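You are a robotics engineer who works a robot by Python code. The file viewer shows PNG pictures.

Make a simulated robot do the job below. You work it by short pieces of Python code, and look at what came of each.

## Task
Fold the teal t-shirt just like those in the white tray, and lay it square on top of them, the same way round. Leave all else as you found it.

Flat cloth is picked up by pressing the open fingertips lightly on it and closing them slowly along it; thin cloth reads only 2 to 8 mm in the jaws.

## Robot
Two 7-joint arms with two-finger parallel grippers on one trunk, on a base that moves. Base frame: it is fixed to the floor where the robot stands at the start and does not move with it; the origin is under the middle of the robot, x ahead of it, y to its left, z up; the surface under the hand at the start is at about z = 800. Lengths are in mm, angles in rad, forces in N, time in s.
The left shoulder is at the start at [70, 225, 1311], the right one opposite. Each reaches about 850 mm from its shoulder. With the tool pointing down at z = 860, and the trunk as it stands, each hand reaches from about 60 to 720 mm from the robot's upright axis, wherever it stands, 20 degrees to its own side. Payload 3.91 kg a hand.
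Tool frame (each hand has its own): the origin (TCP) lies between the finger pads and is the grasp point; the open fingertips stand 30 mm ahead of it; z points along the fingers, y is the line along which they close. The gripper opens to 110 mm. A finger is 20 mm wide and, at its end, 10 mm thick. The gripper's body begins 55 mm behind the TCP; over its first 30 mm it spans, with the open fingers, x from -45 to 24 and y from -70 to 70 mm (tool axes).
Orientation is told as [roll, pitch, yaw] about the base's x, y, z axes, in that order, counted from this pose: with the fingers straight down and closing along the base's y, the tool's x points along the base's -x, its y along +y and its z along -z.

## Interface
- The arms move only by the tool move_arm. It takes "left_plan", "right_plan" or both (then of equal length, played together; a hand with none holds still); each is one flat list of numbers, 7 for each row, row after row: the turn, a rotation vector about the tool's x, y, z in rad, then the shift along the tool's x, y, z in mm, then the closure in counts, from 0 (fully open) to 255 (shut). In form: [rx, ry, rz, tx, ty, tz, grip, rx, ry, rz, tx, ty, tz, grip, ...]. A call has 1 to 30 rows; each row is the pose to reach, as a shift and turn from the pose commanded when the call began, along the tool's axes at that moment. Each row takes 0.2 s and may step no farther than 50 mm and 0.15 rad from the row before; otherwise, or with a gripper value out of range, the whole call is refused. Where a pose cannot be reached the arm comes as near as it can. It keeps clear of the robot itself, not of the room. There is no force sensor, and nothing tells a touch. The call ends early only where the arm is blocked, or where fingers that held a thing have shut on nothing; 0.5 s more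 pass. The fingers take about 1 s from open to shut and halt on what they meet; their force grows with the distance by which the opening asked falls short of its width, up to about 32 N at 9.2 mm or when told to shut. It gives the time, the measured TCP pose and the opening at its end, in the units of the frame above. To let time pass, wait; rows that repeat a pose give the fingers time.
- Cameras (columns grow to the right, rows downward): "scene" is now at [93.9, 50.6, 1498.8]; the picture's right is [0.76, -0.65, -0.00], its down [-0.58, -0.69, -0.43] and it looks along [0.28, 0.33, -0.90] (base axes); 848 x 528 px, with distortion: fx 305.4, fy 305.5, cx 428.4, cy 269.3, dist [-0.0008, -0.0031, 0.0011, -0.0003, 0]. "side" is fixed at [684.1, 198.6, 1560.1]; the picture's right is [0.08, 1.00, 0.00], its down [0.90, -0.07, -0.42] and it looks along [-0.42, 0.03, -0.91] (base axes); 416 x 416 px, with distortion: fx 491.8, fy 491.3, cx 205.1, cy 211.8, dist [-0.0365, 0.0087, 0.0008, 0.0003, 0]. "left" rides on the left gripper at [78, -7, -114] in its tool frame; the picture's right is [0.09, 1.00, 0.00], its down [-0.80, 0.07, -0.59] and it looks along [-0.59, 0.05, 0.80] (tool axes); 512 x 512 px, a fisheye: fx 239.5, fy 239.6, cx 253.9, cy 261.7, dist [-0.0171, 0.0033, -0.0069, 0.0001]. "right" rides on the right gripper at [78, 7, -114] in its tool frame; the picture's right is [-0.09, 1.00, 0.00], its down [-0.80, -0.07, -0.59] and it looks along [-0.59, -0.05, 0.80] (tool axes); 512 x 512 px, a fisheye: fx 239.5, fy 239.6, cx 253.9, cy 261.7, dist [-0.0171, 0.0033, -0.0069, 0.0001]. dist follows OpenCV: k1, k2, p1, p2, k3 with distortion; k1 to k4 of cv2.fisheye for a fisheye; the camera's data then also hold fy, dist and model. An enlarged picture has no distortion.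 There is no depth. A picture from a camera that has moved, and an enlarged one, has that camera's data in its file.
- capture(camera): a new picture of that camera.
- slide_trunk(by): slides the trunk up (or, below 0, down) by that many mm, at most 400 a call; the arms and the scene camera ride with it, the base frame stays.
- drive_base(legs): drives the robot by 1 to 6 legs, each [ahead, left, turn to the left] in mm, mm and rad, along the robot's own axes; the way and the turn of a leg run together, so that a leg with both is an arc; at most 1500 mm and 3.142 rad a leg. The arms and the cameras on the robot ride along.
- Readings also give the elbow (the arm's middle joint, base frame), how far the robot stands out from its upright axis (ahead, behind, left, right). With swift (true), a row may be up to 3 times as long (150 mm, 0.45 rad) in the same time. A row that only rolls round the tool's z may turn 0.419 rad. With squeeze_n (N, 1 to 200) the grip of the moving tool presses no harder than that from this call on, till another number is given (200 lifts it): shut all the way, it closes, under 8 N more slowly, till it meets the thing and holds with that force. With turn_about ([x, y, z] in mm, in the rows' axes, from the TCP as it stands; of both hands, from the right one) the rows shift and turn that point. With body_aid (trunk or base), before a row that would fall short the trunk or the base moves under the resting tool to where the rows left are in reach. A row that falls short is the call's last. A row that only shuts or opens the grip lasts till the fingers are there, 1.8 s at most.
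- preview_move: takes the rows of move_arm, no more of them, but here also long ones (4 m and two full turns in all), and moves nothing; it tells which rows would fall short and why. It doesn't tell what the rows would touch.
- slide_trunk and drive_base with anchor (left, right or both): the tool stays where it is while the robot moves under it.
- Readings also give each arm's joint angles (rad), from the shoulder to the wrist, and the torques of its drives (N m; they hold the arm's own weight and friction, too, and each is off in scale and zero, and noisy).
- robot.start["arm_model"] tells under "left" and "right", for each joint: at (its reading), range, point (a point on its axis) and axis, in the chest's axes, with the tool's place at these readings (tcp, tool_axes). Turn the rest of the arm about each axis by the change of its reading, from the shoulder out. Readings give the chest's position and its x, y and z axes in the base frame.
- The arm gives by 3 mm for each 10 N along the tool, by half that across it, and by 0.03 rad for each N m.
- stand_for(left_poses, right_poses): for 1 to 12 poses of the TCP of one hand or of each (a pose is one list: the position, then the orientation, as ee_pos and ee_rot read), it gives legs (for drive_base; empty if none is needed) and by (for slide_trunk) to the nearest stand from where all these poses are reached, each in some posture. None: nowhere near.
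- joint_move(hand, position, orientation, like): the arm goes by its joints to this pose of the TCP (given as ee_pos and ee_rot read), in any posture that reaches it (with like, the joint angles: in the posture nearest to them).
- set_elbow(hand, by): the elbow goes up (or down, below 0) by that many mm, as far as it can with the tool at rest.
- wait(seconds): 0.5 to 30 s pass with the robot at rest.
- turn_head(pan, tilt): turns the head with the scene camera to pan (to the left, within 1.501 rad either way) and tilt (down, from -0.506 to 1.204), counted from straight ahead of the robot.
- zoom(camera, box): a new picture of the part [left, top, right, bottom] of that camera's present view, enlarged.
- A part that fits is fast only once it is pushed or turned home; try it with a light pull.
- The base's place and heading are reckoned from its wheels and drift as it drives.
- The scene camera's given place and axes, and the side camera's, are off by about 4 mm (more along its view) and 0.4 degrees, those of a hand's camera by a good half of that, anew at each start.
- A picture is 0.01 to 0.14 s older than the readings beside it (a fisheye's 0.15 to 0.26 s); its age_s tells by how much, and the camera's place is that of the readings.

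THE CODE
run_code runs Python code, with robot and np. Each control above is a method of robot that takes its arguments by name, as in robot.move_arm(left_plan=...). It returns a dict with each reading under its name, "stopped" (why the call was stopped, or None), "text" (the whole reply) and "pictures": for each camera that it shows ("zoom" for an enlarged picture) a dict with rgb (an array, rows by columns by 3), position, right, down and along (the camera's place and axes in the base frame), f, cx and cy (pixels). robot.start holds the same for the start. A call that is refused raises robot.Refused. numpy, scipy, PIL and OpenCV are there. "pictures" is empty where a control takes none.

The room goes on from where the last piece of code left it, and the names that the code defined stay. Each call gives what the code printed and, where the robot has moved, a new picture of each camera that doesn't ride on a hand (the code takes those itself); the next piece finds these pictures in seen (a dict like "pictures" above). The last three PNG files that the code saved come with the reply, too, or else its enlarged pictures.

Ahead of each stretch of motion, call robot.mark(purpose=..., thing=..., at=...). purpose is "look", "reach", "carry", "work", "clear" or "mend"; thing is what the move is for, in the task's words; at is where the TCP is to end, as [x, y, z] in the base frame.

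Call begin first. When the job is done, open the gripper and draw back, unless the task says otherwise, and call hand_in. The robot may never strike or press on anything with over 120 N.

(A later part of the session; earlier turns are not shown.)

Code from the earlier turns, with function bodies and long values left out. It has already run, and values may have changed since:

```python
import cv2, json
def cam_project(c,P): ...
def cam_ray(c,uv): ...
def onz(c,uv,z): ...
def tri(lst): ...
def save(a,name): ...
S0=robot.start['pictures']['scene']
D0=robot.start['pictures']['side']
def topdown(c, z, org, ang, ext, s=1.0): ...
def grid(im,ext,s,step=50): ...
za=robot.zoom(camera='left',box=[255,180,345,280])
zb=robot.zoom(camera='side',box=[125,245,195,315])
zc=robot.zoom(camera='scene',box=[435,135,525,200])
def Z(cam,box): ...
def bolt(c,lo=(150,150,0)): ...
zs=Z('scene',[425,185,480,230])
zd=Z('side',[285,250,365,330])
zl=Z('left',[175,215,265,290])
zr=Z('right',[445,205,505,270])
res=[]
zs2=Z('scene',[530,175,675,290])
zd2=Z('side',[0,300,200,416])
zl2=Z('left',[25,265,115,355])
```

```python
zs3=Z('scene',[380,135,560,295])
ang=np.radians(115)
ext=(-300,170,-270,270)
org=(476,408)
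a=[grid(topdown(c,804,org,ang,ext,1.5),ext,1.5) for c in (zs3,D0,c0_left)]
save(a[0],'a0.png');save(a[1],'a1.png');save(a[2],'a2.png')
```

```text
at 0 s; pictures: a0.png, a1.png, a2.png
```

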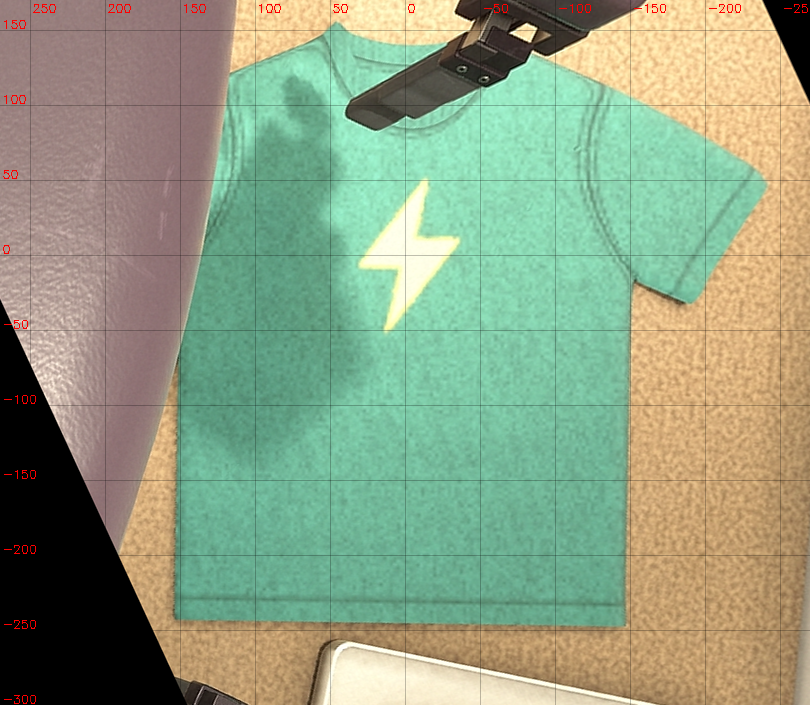

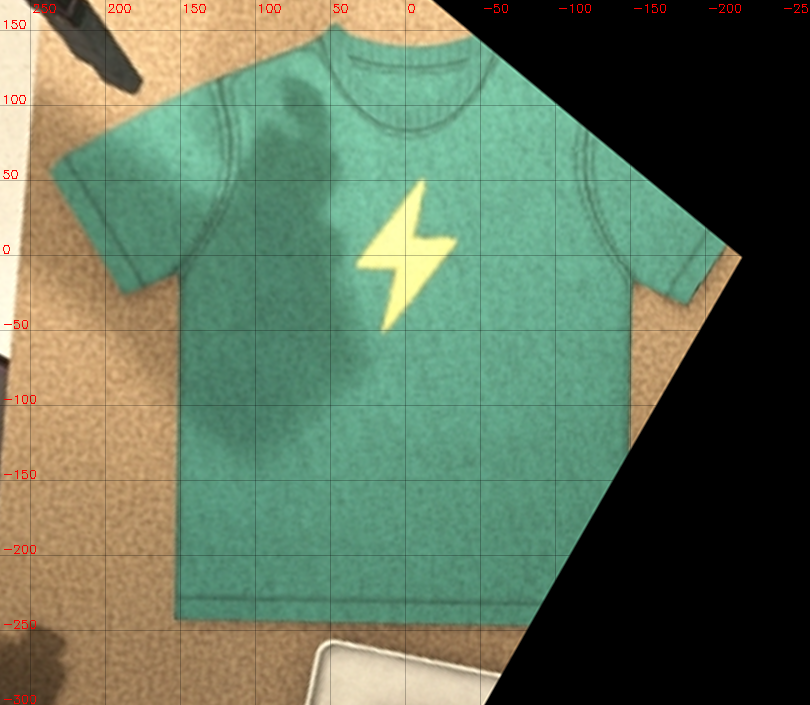

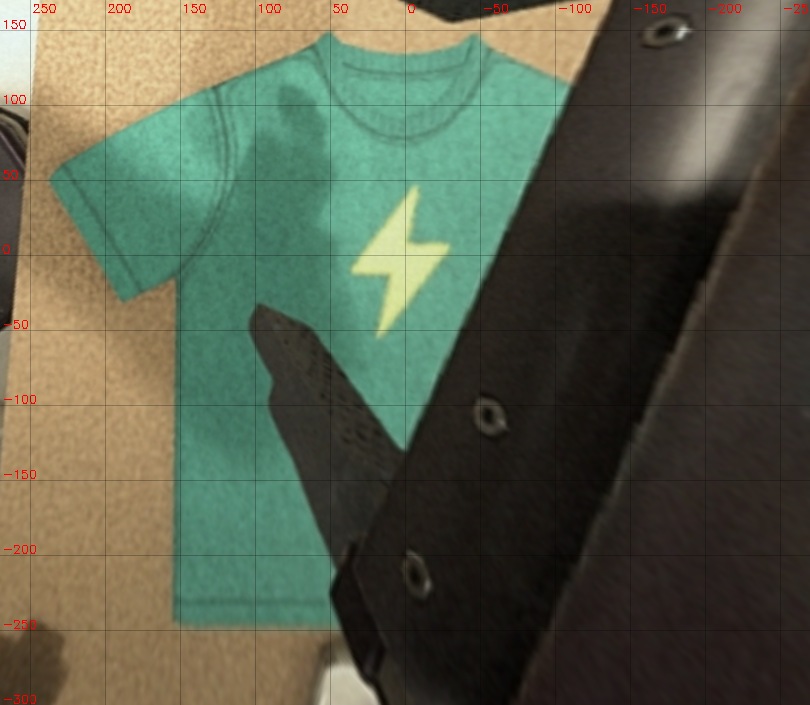

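```python
from scipy.spatial.transform import Rotation as Rot, Slerp
from scipy.interpolate import PchipInterpolator
RD=np.diag([-1.,1,-1])
def R_of(rpy): return Rot.from_euler('xyz',rpy).as_matrix()@RD
def rpy_of(R): return Rot.from_matrix(R@RD).as_euler('xyz')
def dirv(deg): return np.array([np.cos(np.radians(deg)),np.sin(np.radians(deg)),0.])
ZU=np.array([0,0,1.])
def Ryaw(deg): return R_of([0,0,np.radians(deg)])
def lean(R,toward_deg,tilt_deg):
    # fingers swing from straight down toward the given compass direction
    ax=np.cross(-ZU,dirv(toward_deg))
    return Rot.from_rotvec(ax*np.radians(tilt_deg)).as_matrix()@R
def gw(w): return float(np.clip(255*(1-w/110),0,255))
last=robot.start
cmd={h:[np.array(last[h+'_ee_pos'],float),R_of(last[h+'_ee_rot']),0.] for h in('left','right')}
def sync(r):
    for h in cmd: cmd[h][0]=np.array(r[h+'_ee_pos'],float); cmd[h][1]=R_of(r[h+'_ee_rot'])
def rows_of(h,poses):
    p0,R0,_=cmd[h]; out=[]
    for p,R,g in poses:
        out+=list(Rot.from_matrix(R0.T@R).as_rotvec())+list(R0.T@(np.asarray(p)-p0))+[g]
    return [float(x) for x in out]
def prev(L=None,Rr=None):
    kw={}
    if L: kw['left_plan']=rows_of('left',L)
    if Rr: kw['right_plan']=rows_of('right',Rr)
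    try:
        r=robot.preview_move(**kw); return r['text']
    except robot.Refused as e: return 'REFUSED '+str(e)
# kinematics
AM=robot.start['arm_model']
def fk(h,q,full=False):
    m=AM[h]; R=np.eye(3);t=np.zeros(3);pts=[];axs=[]
    for i in range(7):
        a=np.array(m['axis'][i]);a=a/np.linalg.norm(a);p=np.array(m['point'][i])
        pts.append(R@p+t);axs.append(R@a)
        Ri=Rot.from_rotvec(a*(q[i]-m['at'][i])).as_matrix()
        t=R@(p-Ri@p)+t;R=R@Ri
    T=R@np.array(m['tcp'])+t; A=R@np.array(m['tool_axes']).T
    return (T,A,np.array(pts),np.array(axs)) if full else (T,A)
print(fk('left',last['left_joint angles']))
O=np.array([475.5,407.5,0]);U=dirv(114.2);V=dirv(204.2)
def sh(u,v,z): return O+u*U+v*V+z*ZU
print(sh(-231,80,832),sh(120,80,832))
print(prev([(sh(120,80,900),Ryaw(-65.8),0),(sh(120,80,832),Ryaw(-65.8),0)],[(sh(-231,80,900),Ryaw(114.2),0),(sh(-231,80,832),Ryaw(114.2),0)]))
for d in (140,120,100):
    c=np.array([450,0,900.])
    print(d,prev([(c+[0,d/2+100,0],Ryaw(-90),0),(c+[0,d/2,0],Ryaw(-90),0)],[(c-[0,d/2+100,0],Ryaw(90),0),(c-[0,d/2,0],Ryaw(90),0)]))
print(onz(c0_right,[[250,100],[165,42],[323,42]],200), onz(c0_right,[[250,100],[165,42],[323,42]],300))
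```

```text
(array([ 336.06940382,  440.57602232, -325.39421565]), array([[-1.00000165e+00,  4.38931664e-04,  2.85827062e-03],
       [ 4.41082455e-04,  9.99994882e-01,  4.44118312e-03],
       [-2.85539601e-03,  4.44344991e-03, -9.99996638e-01]]))
[497.22261152 164.00641046 832.        ] [353.33962665 484.16057123 832.        ]
right hand would fall short: row 1, 2 (row 1: the arm would meet the robot's body; short by 195.0 mm and 1.885 rad; no clear posture reaches the last pose from here; it does with the base 71.0 mm ahead and 71.0 to the left; it does with the tool turned by [0.105, -0.244, 0.0] rad about the base axes; with body_aid the robot looks for a place from which the rows are in reach)
140 right hand would fall short: row 1, 2 (row 1: the arm would meet the robot's body; short by 179.0 mm and 1.431 rad; another posture of the arm reaches the last pose; with body_aid the robot looks for a place from which the rows are in reach)
120 right hand would fall short: row 1, 2 (row 1: the arm would meet the robot's body; short by 171.0 mm and 1.431 rad; another posture of the arm reaches the last pose; with body_aid the robot looks for a place from which the rows are in reach)
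100 right hand would fall short: row 1, 2 (row 1: the arm would meet the robot's body; short by 163.0 mm and 1.431 rad; another posture of the arm reaches the last pose; with body_aid the robot looks for a place from which the rows are in reach)
[[ 259.28191258    1.82148257  200.        ]
 [ -32.71146717 -267.82229973  200.        ]
 [  31.9708974   269.98678134  200.        ]] [[ 263.80155667    3.13950845  300.        ]
 [   5.63110982 -235.27019736  300.        ]
 [  62.82101933  240.24199026  300.        ]]
at 0 s; pictures: scene, side
```

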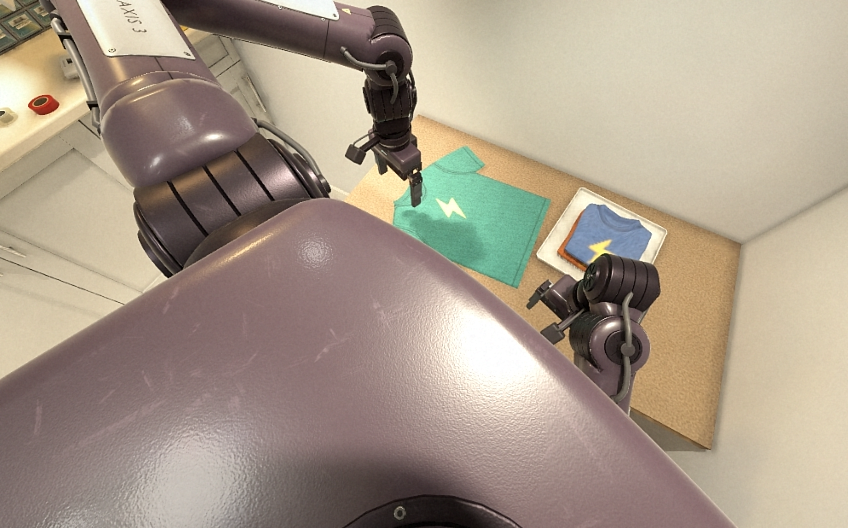

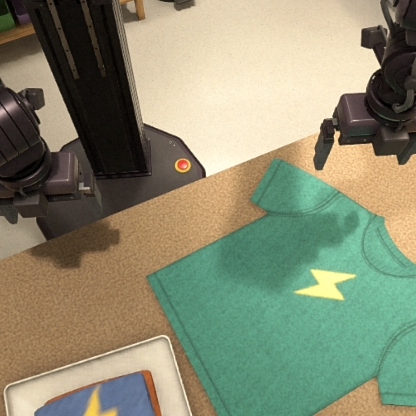

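```python
from scipy.optimize import least_squares
def ik(h,p,R,stand,q0=None,n=12,seed=0):
    # stand=(x,y,heading_deg,chest_z)
    Rb=Rot.from_euler('z',stand[2],degrees=True).as_matrix()
    pc=Rb.T@(np.asarray(p)-np.array([stand[0],stand[1],stand[3]]))-np.array([3,3,0]); Rc=Rb.T@R
    rg=np.array(AM[h]['range']);mid=rg.mean(1);hw=(rg[:,1]-rg[:,0])/2
    def f(q):
        T,A=fk(h,q)
        return np.r_[(T-pc),200*Rot.from_matrix(A@Rc.T).as_rotvec(),0.8*((q-mid)/hw)**3]
    rs=np.random.RandomState(seed);out=[]
    for i in range(n if q0 is None else 1):
        qq=np.clip(q0,rg[:,0]+1e-3,rg[:,1]-1e-3) if q0 is not None else mid+hw*rs.uniform(-.7,.7,7)
        s=least_squares(f,qq,bounds=(rg[:,0],rg[:,1]),max_nfev=80)
        T,A,pts,_=fk(h,s.x,True)
        out.append((s.cost,np.linalg.norm(s.fun[:6]),s.x,pts[3]))
    out.sort(key=lambda o:o[0]); return out[0]
np.set_printoptions(precision=2,suppress=True,linewidth=160)
def TF(a,l,z=0): return dirv(19.9)*a+dirv(109.9)*l+ZU*z
st=TF(20,140); stand=(st[0],st[1],24.2,1311); print(stand)
ql=np.array(last['left_joint angles']); qr=np.array([-0.037,1.5,-0.349,1.8,-1.131,0.04,-1.])
for h,u,yaw,q in(('left',120,-65.8,ql),('right',-231,114.2,qr)):
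    print(h,'best',ik(h,sh(u,80,832),Ryaw(yaw),stand,n=6)[1:])
    for v,z,t in [(80,832,0),(130,1000,0),(170,1175,0),(170,1175,30),(-50,995,0),(-50,995,35),(110,830,35)]:
        o=ik(h,sh(u,v,z),lean(Ryaw(yaw),24.2,t),stand,q); q=o[2]; print(v,z,t,round(o[1],1),q,o[3])
```

```text
(np.float64(-28.847374489618648), np.float64(138.44792878571965), 24.2, 1311)
left best (np.float64(0.016139703525146525), array([ 1.23,  0.52, -1.77,  1.33, -1.14, -0.2 ,  0.8 ]), array([320.14, 353.48, -93.57]))
80 832 0 108.0 [-1.15  2.57  0.41  1.89 -0.37  0.05  1.16] [307.64 378.66  89.12]
130 1000 0 1.0 [-1.15  2.57  0.87  1.93 -1.02  0.18  1.28] [309.06 372.49  95.74]
170 1175 0 0.0 [-0.61  2.52  0.89  2.13 -1.14  0.61  1.37] [221.06 384.32 201.44]
170 1175 30 0.0 [-0.52  2.4   0.93  2.49 -1.11  0.03  1.63] [192.54 412.22 196.81]
-50 995 0 76.4 [-1.15  2.57  0.78  1.56 -0.75  0.29  1.03] [308.98 373.57  94.18]
-50 995 35 33.8 [-1.15  2.57  0.69  1.75 -0.51 -0.28  1.06] [308.81 374.68  92.8 ]
110 830 35 100.4 [-1.15  2.57  0.28  2.08 -0.12 -0.48  1.04] [306.81 380.68  87.8 ]
right best (np.float64(0.01164329131594904), array([ 1.23,  0.6 , -1.78,  1.35, -1.12, -0.18,  0.74]), array([ 309.5 , -380.99,  -89.28]))
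80 832 0 0.0 [ 1.18  0.61 -1.69  1.34 -1.16 -0.23  0.71] [ 303.93 -382.92 -100.26]
130 1000 0 0.0 [ 1.87  0.74 -2.12  1.92 -1.18  0.1   1.13] [ 291.5  -418.23   59.61]
170 1175 0 0.0 [ 2.49  0.76 -2.21  2.13 -1.29  0.56  1.24] [ 214.93 -422.24  174.79]
170 1175 30 0.0 [ 2.43  0.99 -2.02  2.5  -1.33 -0.02  1.47] [ 190.76 -468.84  129.86]
-50 995 0 0.0 [ 1.72  0.29 -2.16  0.97 -1.19  0.42  0.71] [ 357.06 -298.66   31.71]
-50 995 35 0.0 [ 1.28  0.78 -1.48  1.6  -0.96 -0.61  0.59] [ 284.98 -424.65  -63.2 ]
110 830 35 0.0 [ 0.37  0.92 -1.14  1.85 -0.18 -0.91 -0.12] [ 146.16 -455.03 -180.31]
at 0 s; pictures: none, as the robot has not moved
```

```python
print(onz(S0,[[125,303],[10,265],[275,135],[340,192]],0))
print(onz(S0,[[0,168],[85,110]],900))
print(onz(c0_left,[[458,182],[395,190],[500,215]],0))
print(robot.stand_for(left_poses=[list(sh(120,80,832))+[0,0,np.radians(-65.8)]],right_poses=[list(sh(-231,80,832))+[0,0,np.radians(114.2)]]))
```

```text
[[ -770.13  1465.84    -0.  ]
 [-1198.4   2119.05     0.  ]
 [  409.72  2062.58     0.  ]
 [  478.79  1353.77     0.  ]]
[[-391.27 1224.62  900.  ]
 [-155.35 1314.6   900.  ]]
[[ 352.12 1698.55    0.  ]
 [ 526.09 1217.02    0.  ]
 [ 431.08 2420.69    0.  ]]
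{'stopped': None, 'text': 'legs: [[75.0, 75.0, 0.0]]\nby: -100.0', 'legs': [[75.0, 75.0, 0.0]], 'by': -100.0, 'pictures': {}}
at 0 s; pictures: scene, side
```

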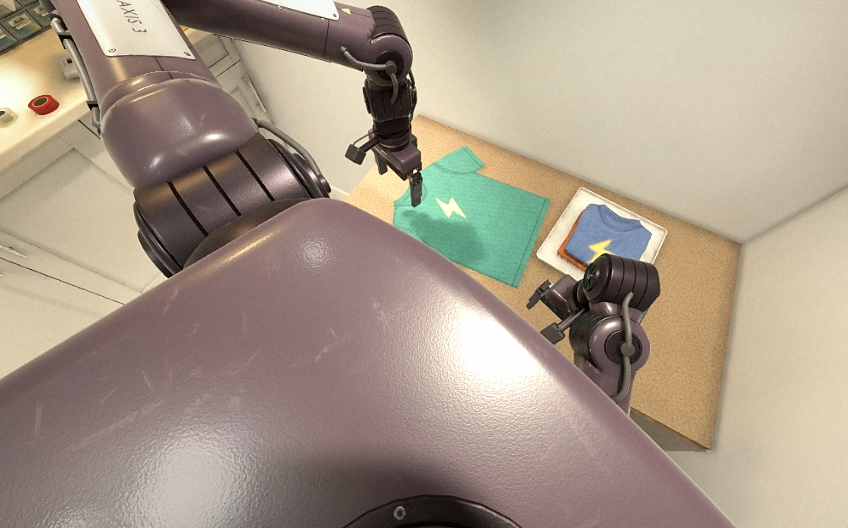

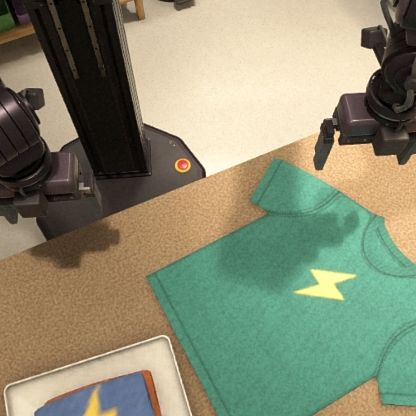

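```python
def leg_to(r,x,y,hd):
    x0,y0,h0=r['robot x, y, heading']; th=np.radians(hd)-h0
    d=np.array([[np.cos(h0),np.sin(h0)],[-np.sin(h0),np.cos(h0)]])@np.array([x-x0,y-y0])
    if abs(th)<1e-4: return [float(d[0]),float(d[1]),0.]
    Vm=np.array([[np.sin(th),-(1-np.cos(th))],[1-np.cos(th),np.sin(th)]])/th
    s=np.linalg.solve(Vm,d); return [float(s[0]),float(s[1]),float(th)]
st=TF(20,140)
leg=leg_to(last,st[0],st[1],24.2); print(leg)
robot.mark(purpose='reach',thing='teal t-shirt',at=[float(x) for x in sh(-231,80,832)])
last=robot.drive_base(legs=[leg]); print(last['text'])
robot.mark(purpose='look',thing='teal t-shirt',at=[float(x) for x in last['right_ee_pos']])
last=robot.turn_head(pan=-0.1,tilt=0.95); sync(last)
print(last['text'])
```

```text
[0.0012497848700042432, 143.0329259277102, 0.42536967898262773]
time_s: 2.2
left_ee_pos: [102.8, 684.5, 981.5]
left_ee_rot: [-0.002, 0.002, 0.419]
left_gripper_width: 110.0
left_joint angles: [-0.038, 1.789, -0.346, 2.005, -1.134, 0.042, 1.981]
left_joint torques: [6.48, 12.29, 8.3, -0.72, -0.2, -0.05, -0.11]
left_elbow: [-156.0, 651.0, 1368.0]
right_ee_pos: [312.2, 297.5, 948.8]
right_ee_rot: [-0.004, 0.002, 0.419]
right_gripper_width: 110.0
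right_joint angles: [0.077, -0.021, -0.677, 1.911, 0.077, -1.986, 0.606]
right_joint torques: [7.84, -3.92, 0.29, 8.84, -0.02, 0.14, 0.06]
right_elbow: [155.0, -5.0, 1013.0]
trunk travel left (down, up): [-806.0, 134.0]
robot x, y, heading: [-29.3, 139.5, 0.422]
stands out: [430.0, 260.0, 590.0, 290.0]
chest position: [-26.8, 143.7, 1310.6]
chest axes: [[0.9137, 0.4065, -0.0025], [-0.4065, 0.9137, -0.0026], [0.0012, 0.0033, 1.0]]
head pan, tilt: [0.869, 1.122]
time_s: 3.9
left_ee_pos: [103.1, 684.3, 981.4]
left_ee_rot: [-0.002, 0.003, 0.419]
left_gripper_width: 110.0
left_joint angles: [-0.038, 1.789, -0.346, 2.005, -1.134, 0.042, 1.981]
left_joint torques: [6.89, 13.11, 8.39, -0.96, -0.12, 0.0, -0.09]
left_elbow: [-156.0, 651.0, 1368.0]
right_ee_pos: [312.4, 297.2, 948.7]
right_ee_rot: [-0.004, 0.002, 0.419]
right_gripper_width: 110.0
right_joint angles: [0.077, -0.021, -0.677, 1.911, 0.077, -1.986, 0.607]
right_joint torques: [8.01, -4.67, 0.18, 8.69, 0.02, 0.03, 0.07]
right_elbow: [155.0, -5.0, 1013.0]
trunk travel left (down, up): [-806.0, 134.0]
robot x, y, heading: [-29.2, 139.5, 0.422]
stands out: [430.0, 260.0, 590.0, 290.0]
chest position: [-26.4, 143.3, 1310.6]
chest axes: [[0.9137, 0.4064, -0.0026], [-0.4064, 0.9137, -0.0022], [0.0015, 0.003, 1.0]]
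head pan, tilt: [-0.099, 0.949]
at 4 s; pictures: scene, side
```

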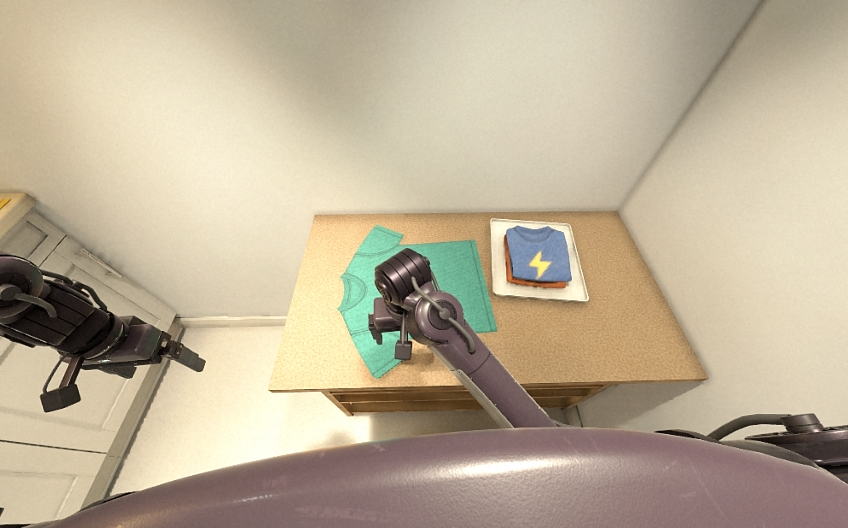

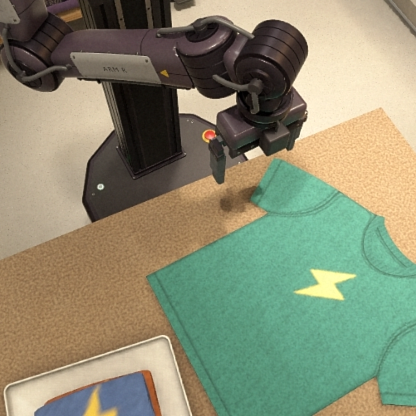

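```python
zs4=Z('scene',[325,205,515,390]); zt=Z('scene',[480,210,600,310])
cr=robot.capture(camera='right')['pictures']['right']
ext=(-300,170,-270,270)
save(grid(topdown(zs4,804,O,np.radians(114.2),ext,1.5),ext,1.5),'a0.png')
save(grid(topdown(cr,804,O,np.radians(114.2),ext,1.5),ext,1.5),'a1.png')
SC=np.array([703,66,0.]); ext2=(-170,170,-170,170)
save(grid(topdown(zt,837,SC,np.radians(15),ext2,2.5),ext2,2.5),'a2.png')
```

```text
at 4 s; pictures: a0.png, a1.png, a2.png
```

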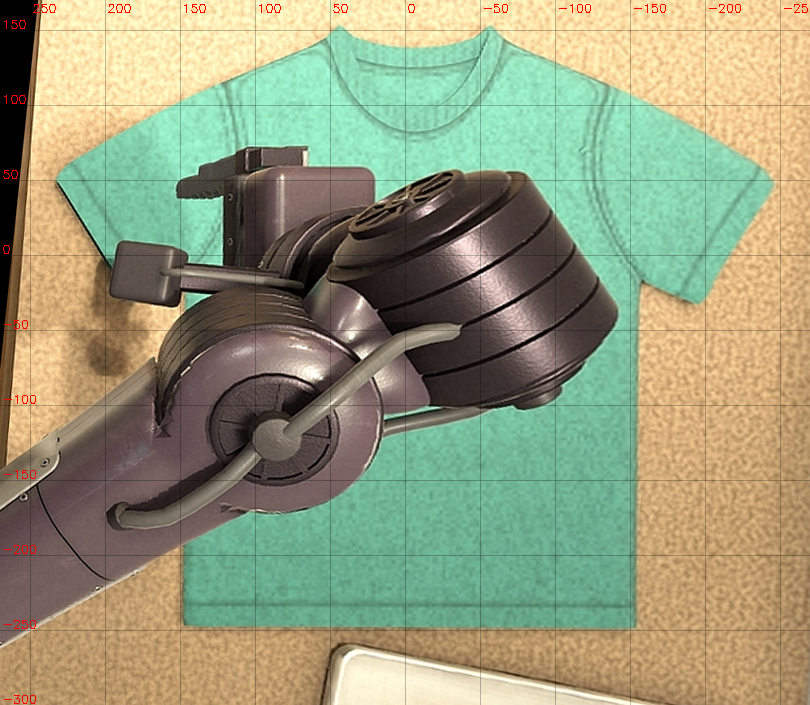

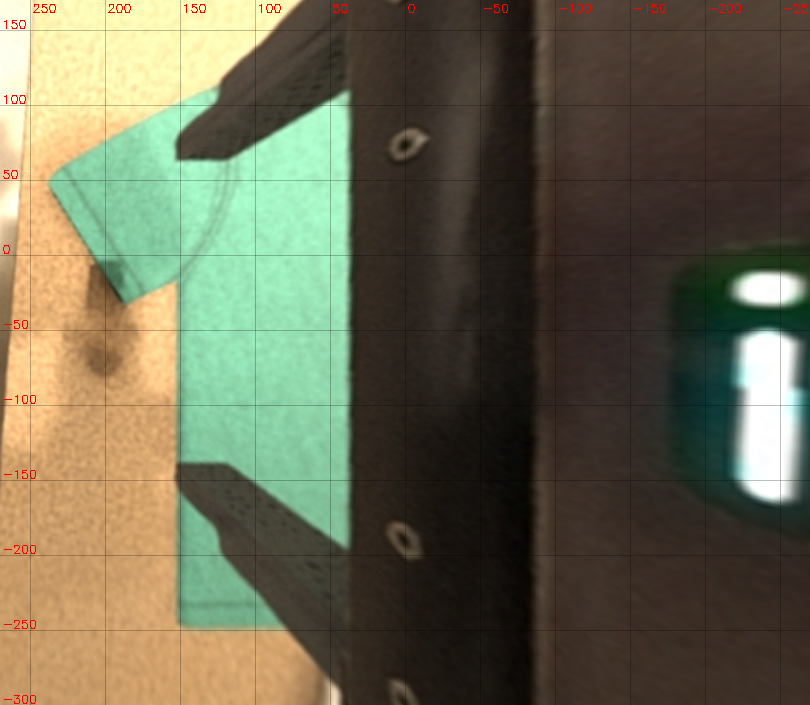

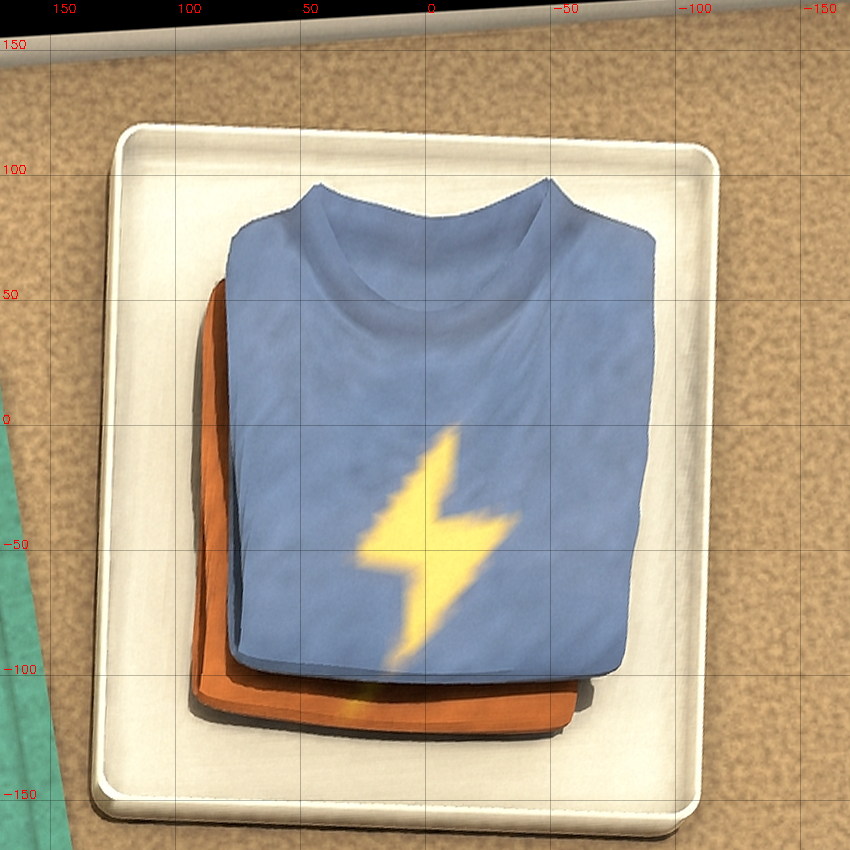

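```python
O=O-3*U+1*V
def stand_of(r): 
    x,y,h=r['robot x, y, heading']; return (x,y,np.degrees(h),r['chest position'][2])
stand=stand_of(last)
def world_fk(h,q,stand):
    T,A,pts,_=fk(h,q,True); Rb=Rot.from_euler('z',stand[2],degrees=True).as_matrix(); o=np.array([stand[0],stand[1],stand[3]])
    return Rb@(T+[3,3,0])+o,Rb@A,(Rb@(pts+[3,3,0]).T).T+o
box=np.array([[x,y,z] for x,y,z in [(10,65,30),(-10,65,30),(10,-65,30),(-10,-65,30),(-45,70,-55),(-45,-70,-55),(24,70,-55),(24,-70,-55),(100,0,-100)]])
tgt={'left':(sh(120,80,915),-65.8),'right':(sh(-231,80,915),114.2)}
like={}
for h in tgt:
    q1=ik(h,tgt[h][0],Ryaw(tgt[h][1]),stand,np.array([1.5,0.65,-1.9,1.6,-1.15,-0.1,0.9]))[2]; like[h]=q1
    q0=np.array(last[h+'_joint angles']); print(h,q0,q1)
    for s in np.linspace(0,1,7):
        T,A,pts=world_fk(h,q0+(q1-q0)*s,stand); print(T,'low',round(((A@box.T).T+T)[:,2].min()),'elbow',pts[3])
```

```text
left [-0.04  1.79 -0.35  2.   -1.13  0.04  1.98] [ 1.57  0.54 -2.01  1.56 -1.12  0.01  1.02]
[ 98.64 683.01 985.33] low 955 elbow [-159.35  650.39 1369.68]
[119.92 647.66 940.22] low 899 elbow [-164.51  654.52 1307.19]
[166.89 591.01 905.12] low 856 elbow [-134.46  658.12 1252.35]
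[222.09 528.06 888.02] low 835 elbow [ -76.57  659.04 1219.36]
[271.05 477.18 885.5 ] low 835 elbow [  -3.58  653.65 1216.92]
[311.88 457.27 892.5 ] low 851 elbow [  69.63  637.89 1246.55]
[353.66 481.01 915.  ] low 885 elbow [ 129.41  608.51 1302.79]
right [ 0.08 -0.02 -0.68  1.91  0.08 -1.99  0.61] [ 1.56  0.65 -2.    1.58 -1.14 -0.01  0.93]
[309.63 296.55 950.48] low 920 elbow [ 154.33   -3.24 1012.99]
[350.64 377.55 981.61] low 944 elbow [ 229.65   -2.89 1030.14]
[355.14 434.22 992.25] low 945 elbow [ 297.86   -6.5  1065.37]
[356.68 442.48 964.78] low 909 elbow [ 354.15  -15.93 1115.31]
[386.69 391.84 919.3 ] low 863 elbow [ 394.83  -32.42 1175.12]
[443.98 289.73 894.72] low 848 elbow [ 417.76  -56.41 1238.85]
[497.54 160.86 915.  ] low 885 elbow [ 422.63  -87.39 1300.05]
at 4 s; pictures: none, as the robot has not moved
```

```python
def fl(v): return [float(x) for x in v]
robot.mark(purpose='reach',thing='teal t-shirt',at=fl(sh(-231,80,831)))
last=robot.joint_move(hand='right',position=fl(sh(-231,80,920)),orientation=[0,0,float(np.radians(114.2))],like=fl(like['right']))
print(last['stopped'],last['right_ee_pos'],last['right_ee_rot'],last['right_joint angles'])
if last['stopped'] is None:
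    robot.mark(purpose='reach',thing='teal t-shirt',at=fl(sh(120,80,831)))
    last=robot.joint_move(hand='left',position=fl(sh(120,80,920)),orientation=[0,0,float(np.radians(-65.8))],like=fl(like['left']))
print(last['text']); sync(last)
cl=robot.capture(camera='left')['pictures']['left'];cr=robot.capture(camera='right')['pictures']['right']
save(np.hstack([cl['rgb'],cr['rgb']]),'h.png')
ext=(-300,200,-100,270)
save(np.hstack([grid(topdown(c,804,O,np.radians(114.2),ext,1.5),ext,1.5) for c in (cl,cr)]),'a1.png')
```

```text
None [497.3, 161.5, 919.7] [-0.004, 0.002, 1.993] [1.541, 0.672, -1.944, 1.602, -1.176, -0.042, 0.925]
time_s: 12.3
left_ee_pos: [353.6, 480.8, 920.1]
left_ee_rot: [-0.002, 0.0, -1.148]
left_gripper_width: 110.0
left_joint angles: [1.555, 0.574, -1.96, 1.595, -1.173, -0.026, 1.023]
left_joint torques: [15.87, 0.51, 9.15, -0.75, -0.15, -0.04, -0.06]
left_elbow: [123.0, 615.0, 1298.0]
right_ee_pos: [498.0, 159.8, 919.4]
right_ee_rot: [-0.004, 0.0, 1.993]
right_gripper_width: 110.0
right_joint angles: [1.543, 0.677, -1.944, 1.611, -1.176, -0.044, 0.927]
right_joint torques: [15.8, 0.77, 7.77, 0.54, -0.04, 0.08, 0.08]
right_elbow: [422.0, -97.0, 1296.0]
trunk travel left (down, up): [-806.0, 134.0]
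robot x, y, heading: [-29.2, 139.5, 0.422]
stands out: [560.0, 260.0, 450.0, 480.0]
chest position: [-22.7, 141.7, 1309.7]
chest axes: [[0.9137, 0.4064, -0.0047], [-0.4064, 0.9137, 0.0001], [0.0043, 0.0018, 1.0]]
head pan, tilt: [-0.099, 0.949]
at 12 s; pictures: scene, side, h.png, a1.png
```

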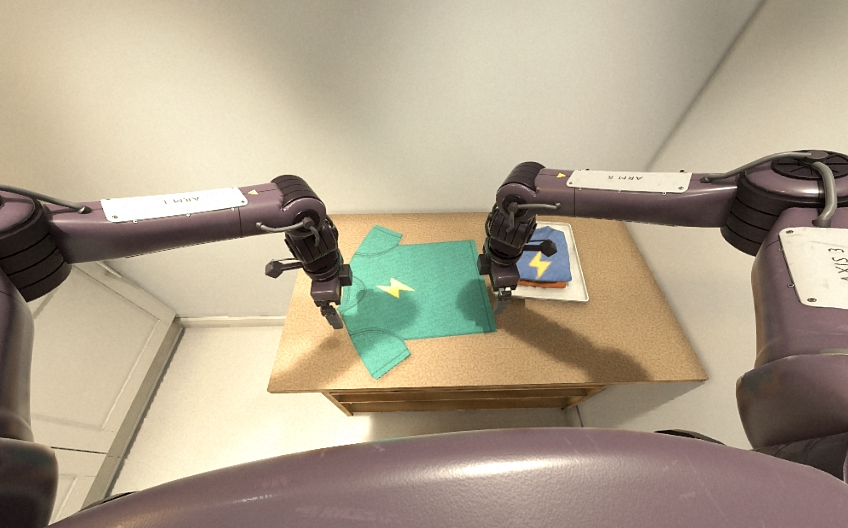

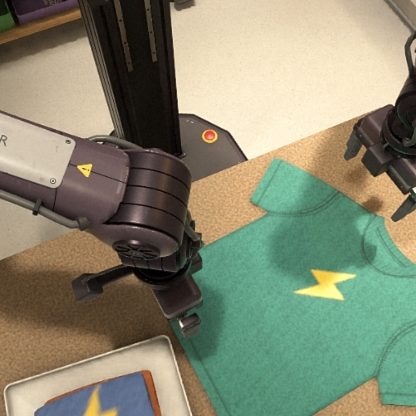

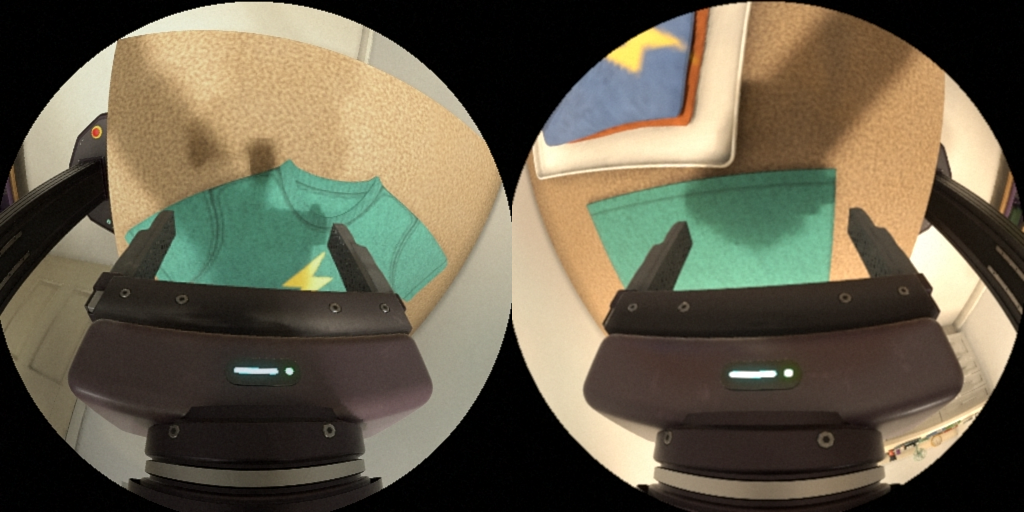

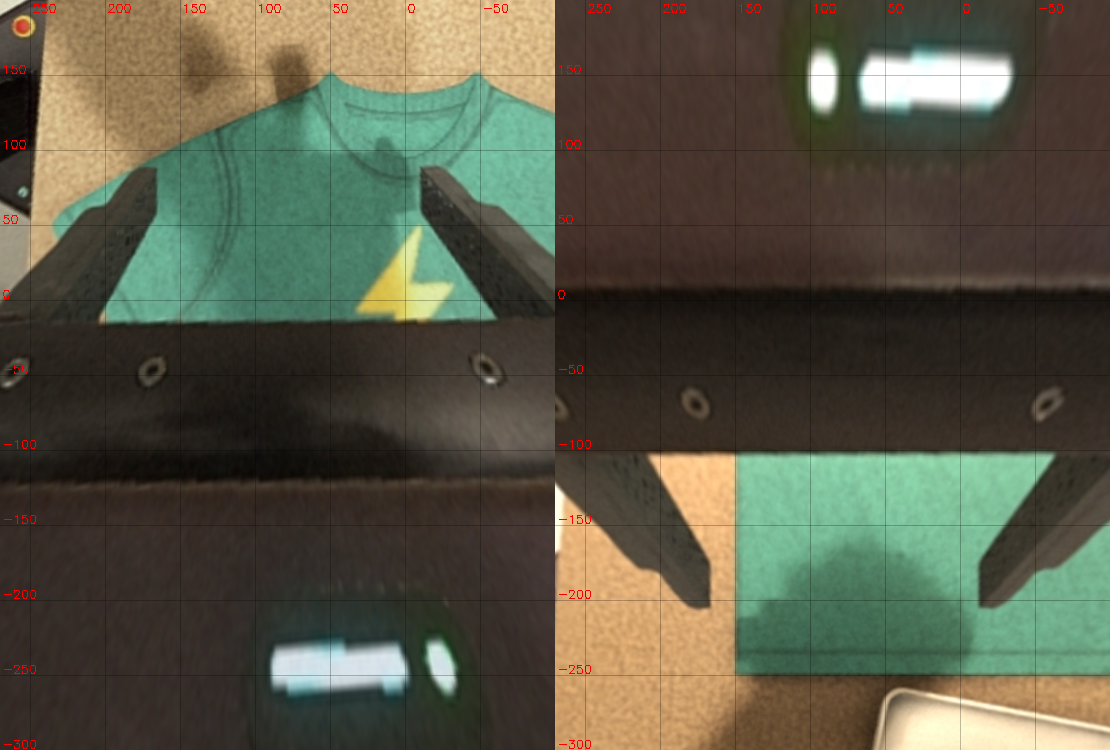

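```python
RL0=Ryaw(-65.8);RR0=Ryaw(114.2)
def tipP(tip,R): return np.asarray(tip)-30*R[:,2]
def pair(v,zt,t,uL=116,uR=-235,g=255):
    RL=lean(RL0,24.2,t);RR=lean(RR0,24.2,t)
    return (tipP(sh(uL,v,zt),RL),RL,g),(tipP(sh(uR,v,zt),RR),RR,g)
pp=[pair(*a) for a in [(80,801,0),(130,950,0),(200,1140,0),(100,1050,0),(-20,960,0),(60,880,20),(140,810,38)]]
print(prev([a for a,b in pp],[b for a,b in pp]))
for d in (140,120,100):
  L=[(sh(60,110,920),Ryaw(-20),0),(sh(0,70+d/2,900),Ryaw(24.2),0),(sh(-47,70+d/2,832),Ryaw(24.2),0),(sh(-47,70+d/2,1050),Ryaw(24.2),0)]
  Rr=[(sh(-180,40,920),Ryaw(160),0),(sh(-100,70-d/2,900),Ryaw(204.2),0),(sh(-47,70-d/2,832),Ryaw(204.2),0),(sh(-47,70-d/2,1050),Ryaw(204.2),0)]
  print(d,prev(L,Rr))
  L=[(sh(-47+d/2,80,900),RL0,0)];Rr=[(sh(-47-d/2,80,900),RR0,0)]
  print(d,'side by side',prev(L,Rr))
```

```text
every row is in reach
140 left hand would fall short: row 4 (row 4: joint 5, 7 at its end (1 is at the shoulder); short by 21.0 mm and 0.0 rad; another posture of the arm reaches the last pose; with body_aid the robot looks for a place from which the rows are in reach)
right hand would fall short: row 3 (row 3: the arm would meet the other arm; short by 11.0 mm and 0.0 rad; another posture of the arm reaches the last pose; with body_aid the robot looks for a place from which the rows are in reach)
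140 side by side every row is in reach
120 left hand would fall short: row 3 (row 3: the arm would meet the other arm; short by 22.0 mm and 0.0 rad; another posture of the arm reaches the last pose; with body_aid the robot looks for a place from which the rows are in reach)
right hand would fall short: row 3 (row 3: the arm would meet the other arm; short by 23.0 mm and 0.0 rad; another posture of the arm reaches the last pose; with body_aid the robot looks for a place from which the rows are in reach)
120 side by side every row is in reach
100 left hand would fall short: row 3 (row 3: the arm would meet the other arm; short by 40.0 mm and 0.0 rad; another posture of the arm reaches the last pose; with body_aid the robot looks for a place from which the rows are in reach)
right hand would fall short: row 3 (row 3: the arm would meet the other arm; short by 23.0 mm and 0.0 rad; another posture of the arm reaches the last pose; with body_aid the robot looks for a place from which the rows are in reach)
100 side by side every row is in reach
at 12 s; pictures: scene, side
```

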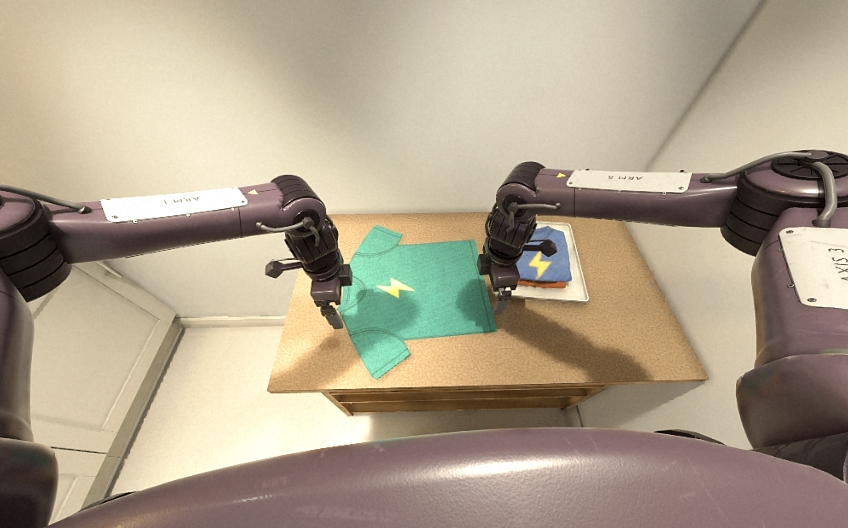

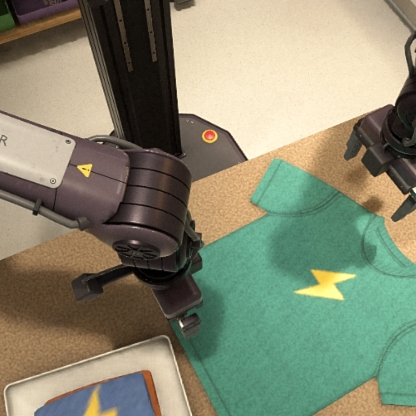

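```python
def midpair(c,ax,d,z,tl=0,tr=0):
    # ax = collar direction (deg); left hand sits on the +90 side
    n=dirv(ax+90)
    RL=lean(Ryaw(ax-90),ax-90,tl);RR=lean(Ryaw(ax+90),ax+90,tr)
    return (tipP(c+n*d/2+z*ZU,RL),RL,0),(tipP(c-n*d/2+z*ZU,RR),RR,0)
for ax,c,tl in [(114.2,sh(-47,70,0),10),(114.2,sh(-47,70,0),20),(100,sh(-47,70,0),0),(90,sh(-47,70,0),0),(80,sh(-47,70,0),0),(90,sh(-10,70,0),0),(80,sh(-10,70,0),0)]:
  for d in (130,):
    a,b=midpair(c,ax,d,890,tl); a2,b2=midpair(c,ax,d,802,tl); a3,b3=midpair(c,ax-10,d,900,tl);a4,b4=midpair(c,ax-35,d,1050,tl)
    a0=((cmd['left'][0]+a[0])/2+[0,30,0],Ryaw((-65.8+ax-90)/2),0); b0=((cmd['right'][0]+b[0])/2+[40,-30,0],Ryaw((114.2+ax+90)/2),0)
    print(ax,tl,d,prev([a0,a,a2,a3,a4],[b0,b,b2,b3,b4]))
```

```text
114.2 10 130 every row is in reach
114.2 20 130 every row is in reach
100 0 130 every row is in reach
90 0 130 every row is in reach
80 0 130 every row is in reach
90 0 130 every row is in reach
80 0 130 every row is in reach
at 12 s; pictures: scene, side
```

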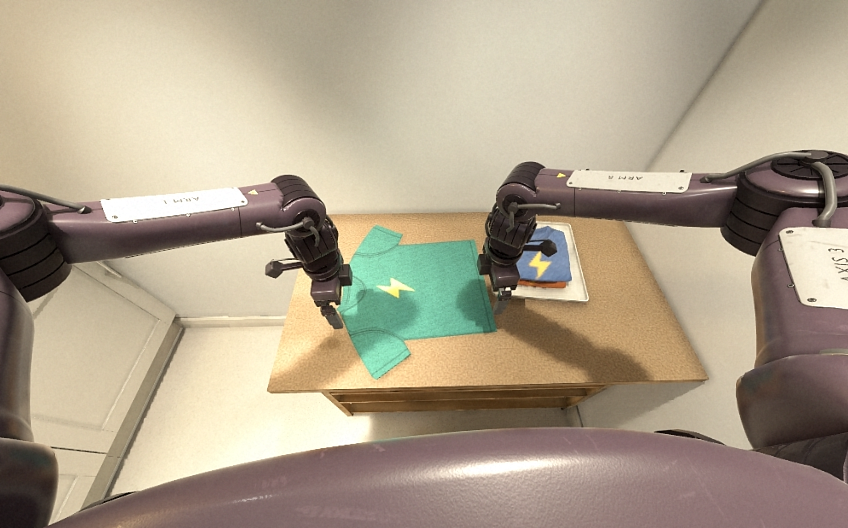

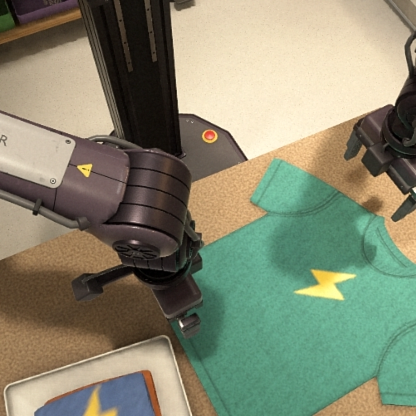

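```python
def move(L=None,Rr=None,**kw):
    global last
    if L: kw['left_plan']=rows_of('left',L)
    if Rr: kw['right_plan']=rows_of('right',Rr)
    r=robot.move_arm(**kw); last=r
    for h,P in(('left',L),('right',Rr)):
        if P: cmd[h]=[np.array(P[-1][0],float),P[-1][1],P[-1][2]]
    if r['stopped']: print('STOPPED',r['stopped']); sync(r)
    return r
def rep(r=None):
    r=r or last
    print('t',r['time_s'],'stopped',r['stopped'])
    for h in('left','right'):
        p=np.array(r[h+'_ee_pos']); print(h,p,'err',p-cmd[h][0],'rot',r[h+'_ee_rot'],'w',r[h+'_gripper_width'],'\n   q',r[h+'_joint angles'],'tq',r[h+'_joint torques'])
def hands(name='h.png',k=1.5):
    global cl,cr
    cl=robot.capture(camera='left')['pictures']['left'];cr=robot.capture(camera='right')['pictures']['right']
    save(cv2.resize(np.hstack([cl['rgb'],cr['rgb']]),None,fx=k,fy=k,interpolation=cv2.INTER_CUBIC),name)
def handzoom(name='hz.png',box=[176,190,336,330]):
    a=Z('left',box);b=Z('right',box); save(cv2.resize(np.hstack([a['rgb'],b['rgb']]),None,fx=1.5,fy=1.5,interpolation=cv2.INTER_CUBIC),name); return a,b
uL,uR=116,-236
zs_=[908,885,862,846,838,834,832]
robot.mark(purpose='reach',thing='teal t-shirt',at=fl(sh(uL,82,832)))
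move([(sh(uL,82,z),RL0,gw(40)) for z in zs_],[(sh(uR,82,z),RR0,gw(40)) for z in zs_]); rep()
hands(); a,b=handzoom()
```

```text
t 13.9 stopped None
left [353.6 476.4 832.3] err [ 0.13 -0.15  0.3 ] rot [-0.002, 0.002, -1.148] w 39.7 
   q [1.375, 0.483, -2.007, 1.405, -1.023, -0.091, 0.941] tq [15.38, -0.45, 7.62, -0.48, 0.0, 0.03, -0.19]
right [497.7 155.7 832.9] err [-0.07  0.22  0.9 ] rot [0.005, 0.002, 1.992] w 40.3 
   q [1.367, 0.599, -1.988, 1.422, -1.023, -0.093, 0.833] tq [15.46, 1.92, 6.33, 1.0, 0.12, -0.06, 0.08]
at 14 s; pictures: scene, side, h.png, hz.png
```

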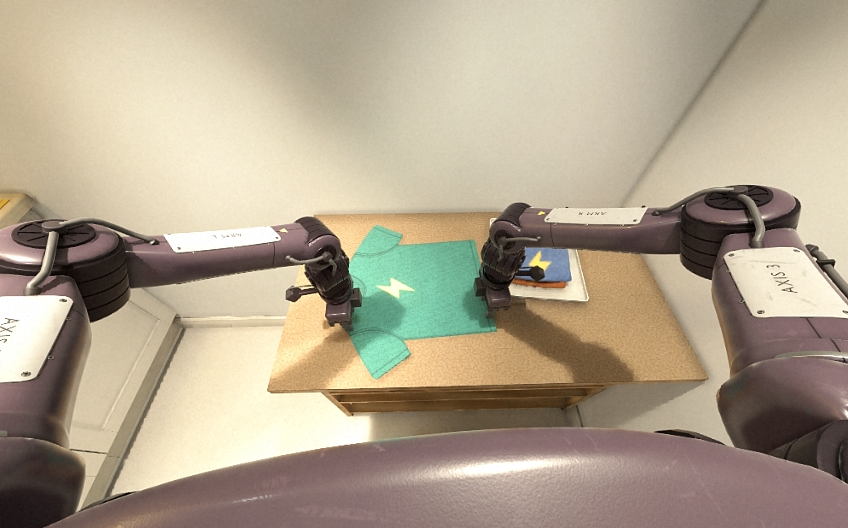

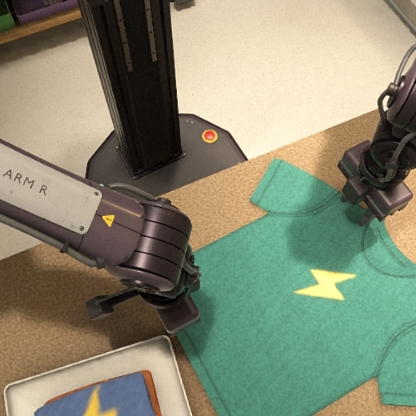

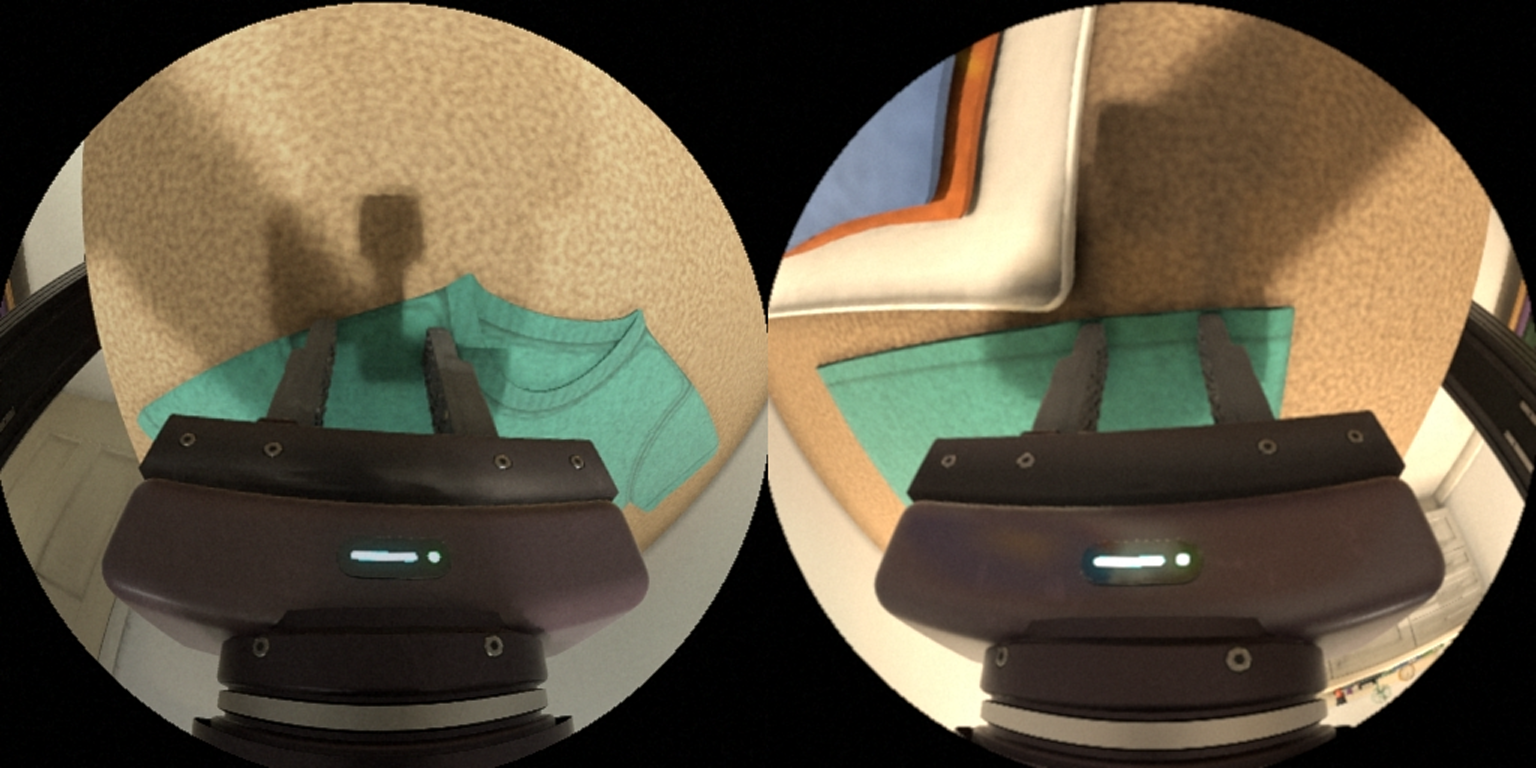

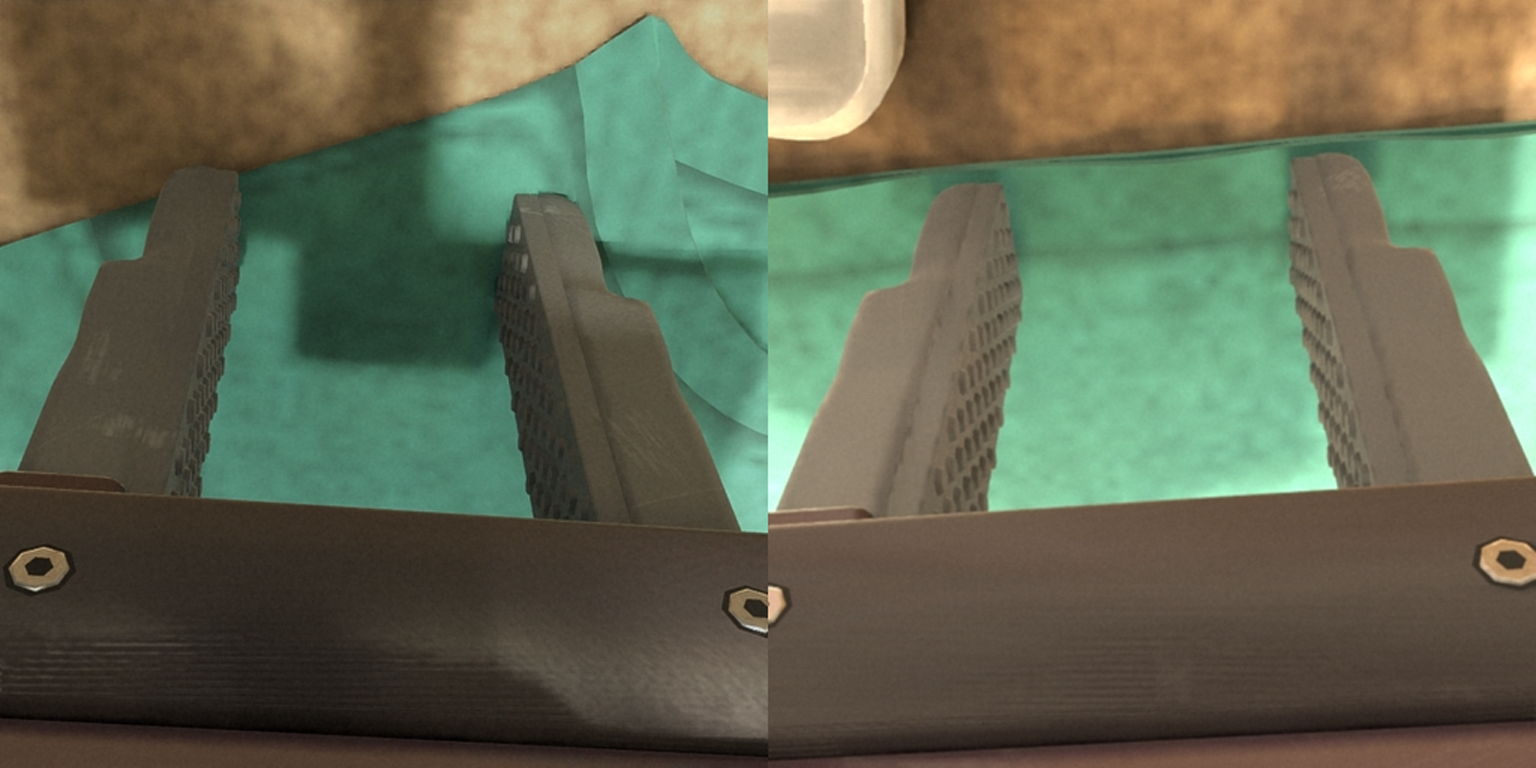

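```python
robot.mark(purpose='work',thing='teal t-shirt',at=fl(sh(uL,82,830)))
ws=[40,35,30,25,20,15,10,5,0]
move([(sh(uL,82,830),RL0,gw(w)) for w in ws],[(sh(uR,82,830),RR0,gw(w)) for w in ws]); rep()
hands(); a,b=handzoom()
```

```text
t 18.9 stopped None
left [354.  476.8 831.8] err [0.53 0.25 1.8 ] rot [0.002, -0.005, -1.152] w 3.4 
   q [1.382, 0.482, -2.025, 1.403, -1.004, -0.082, 0.937] tq [13.58, 0.71, 6.02, -0.98, -0.32, -0.03, -0.16]
right [498.5 156.7 832.6] err [0.73 1.22 2.6 ] rot [0.003, -0.003, 1.99] w 2.3 
   q [1.363, 0.597, -1.986, 1.414, -1.016, -0.089, 0.827] tq [13.4, 2.25, 4.75, 0.43, -0.29, 0.05, 0.05]
at 19 s; pictures: scene, side, h.png, hz.png
```

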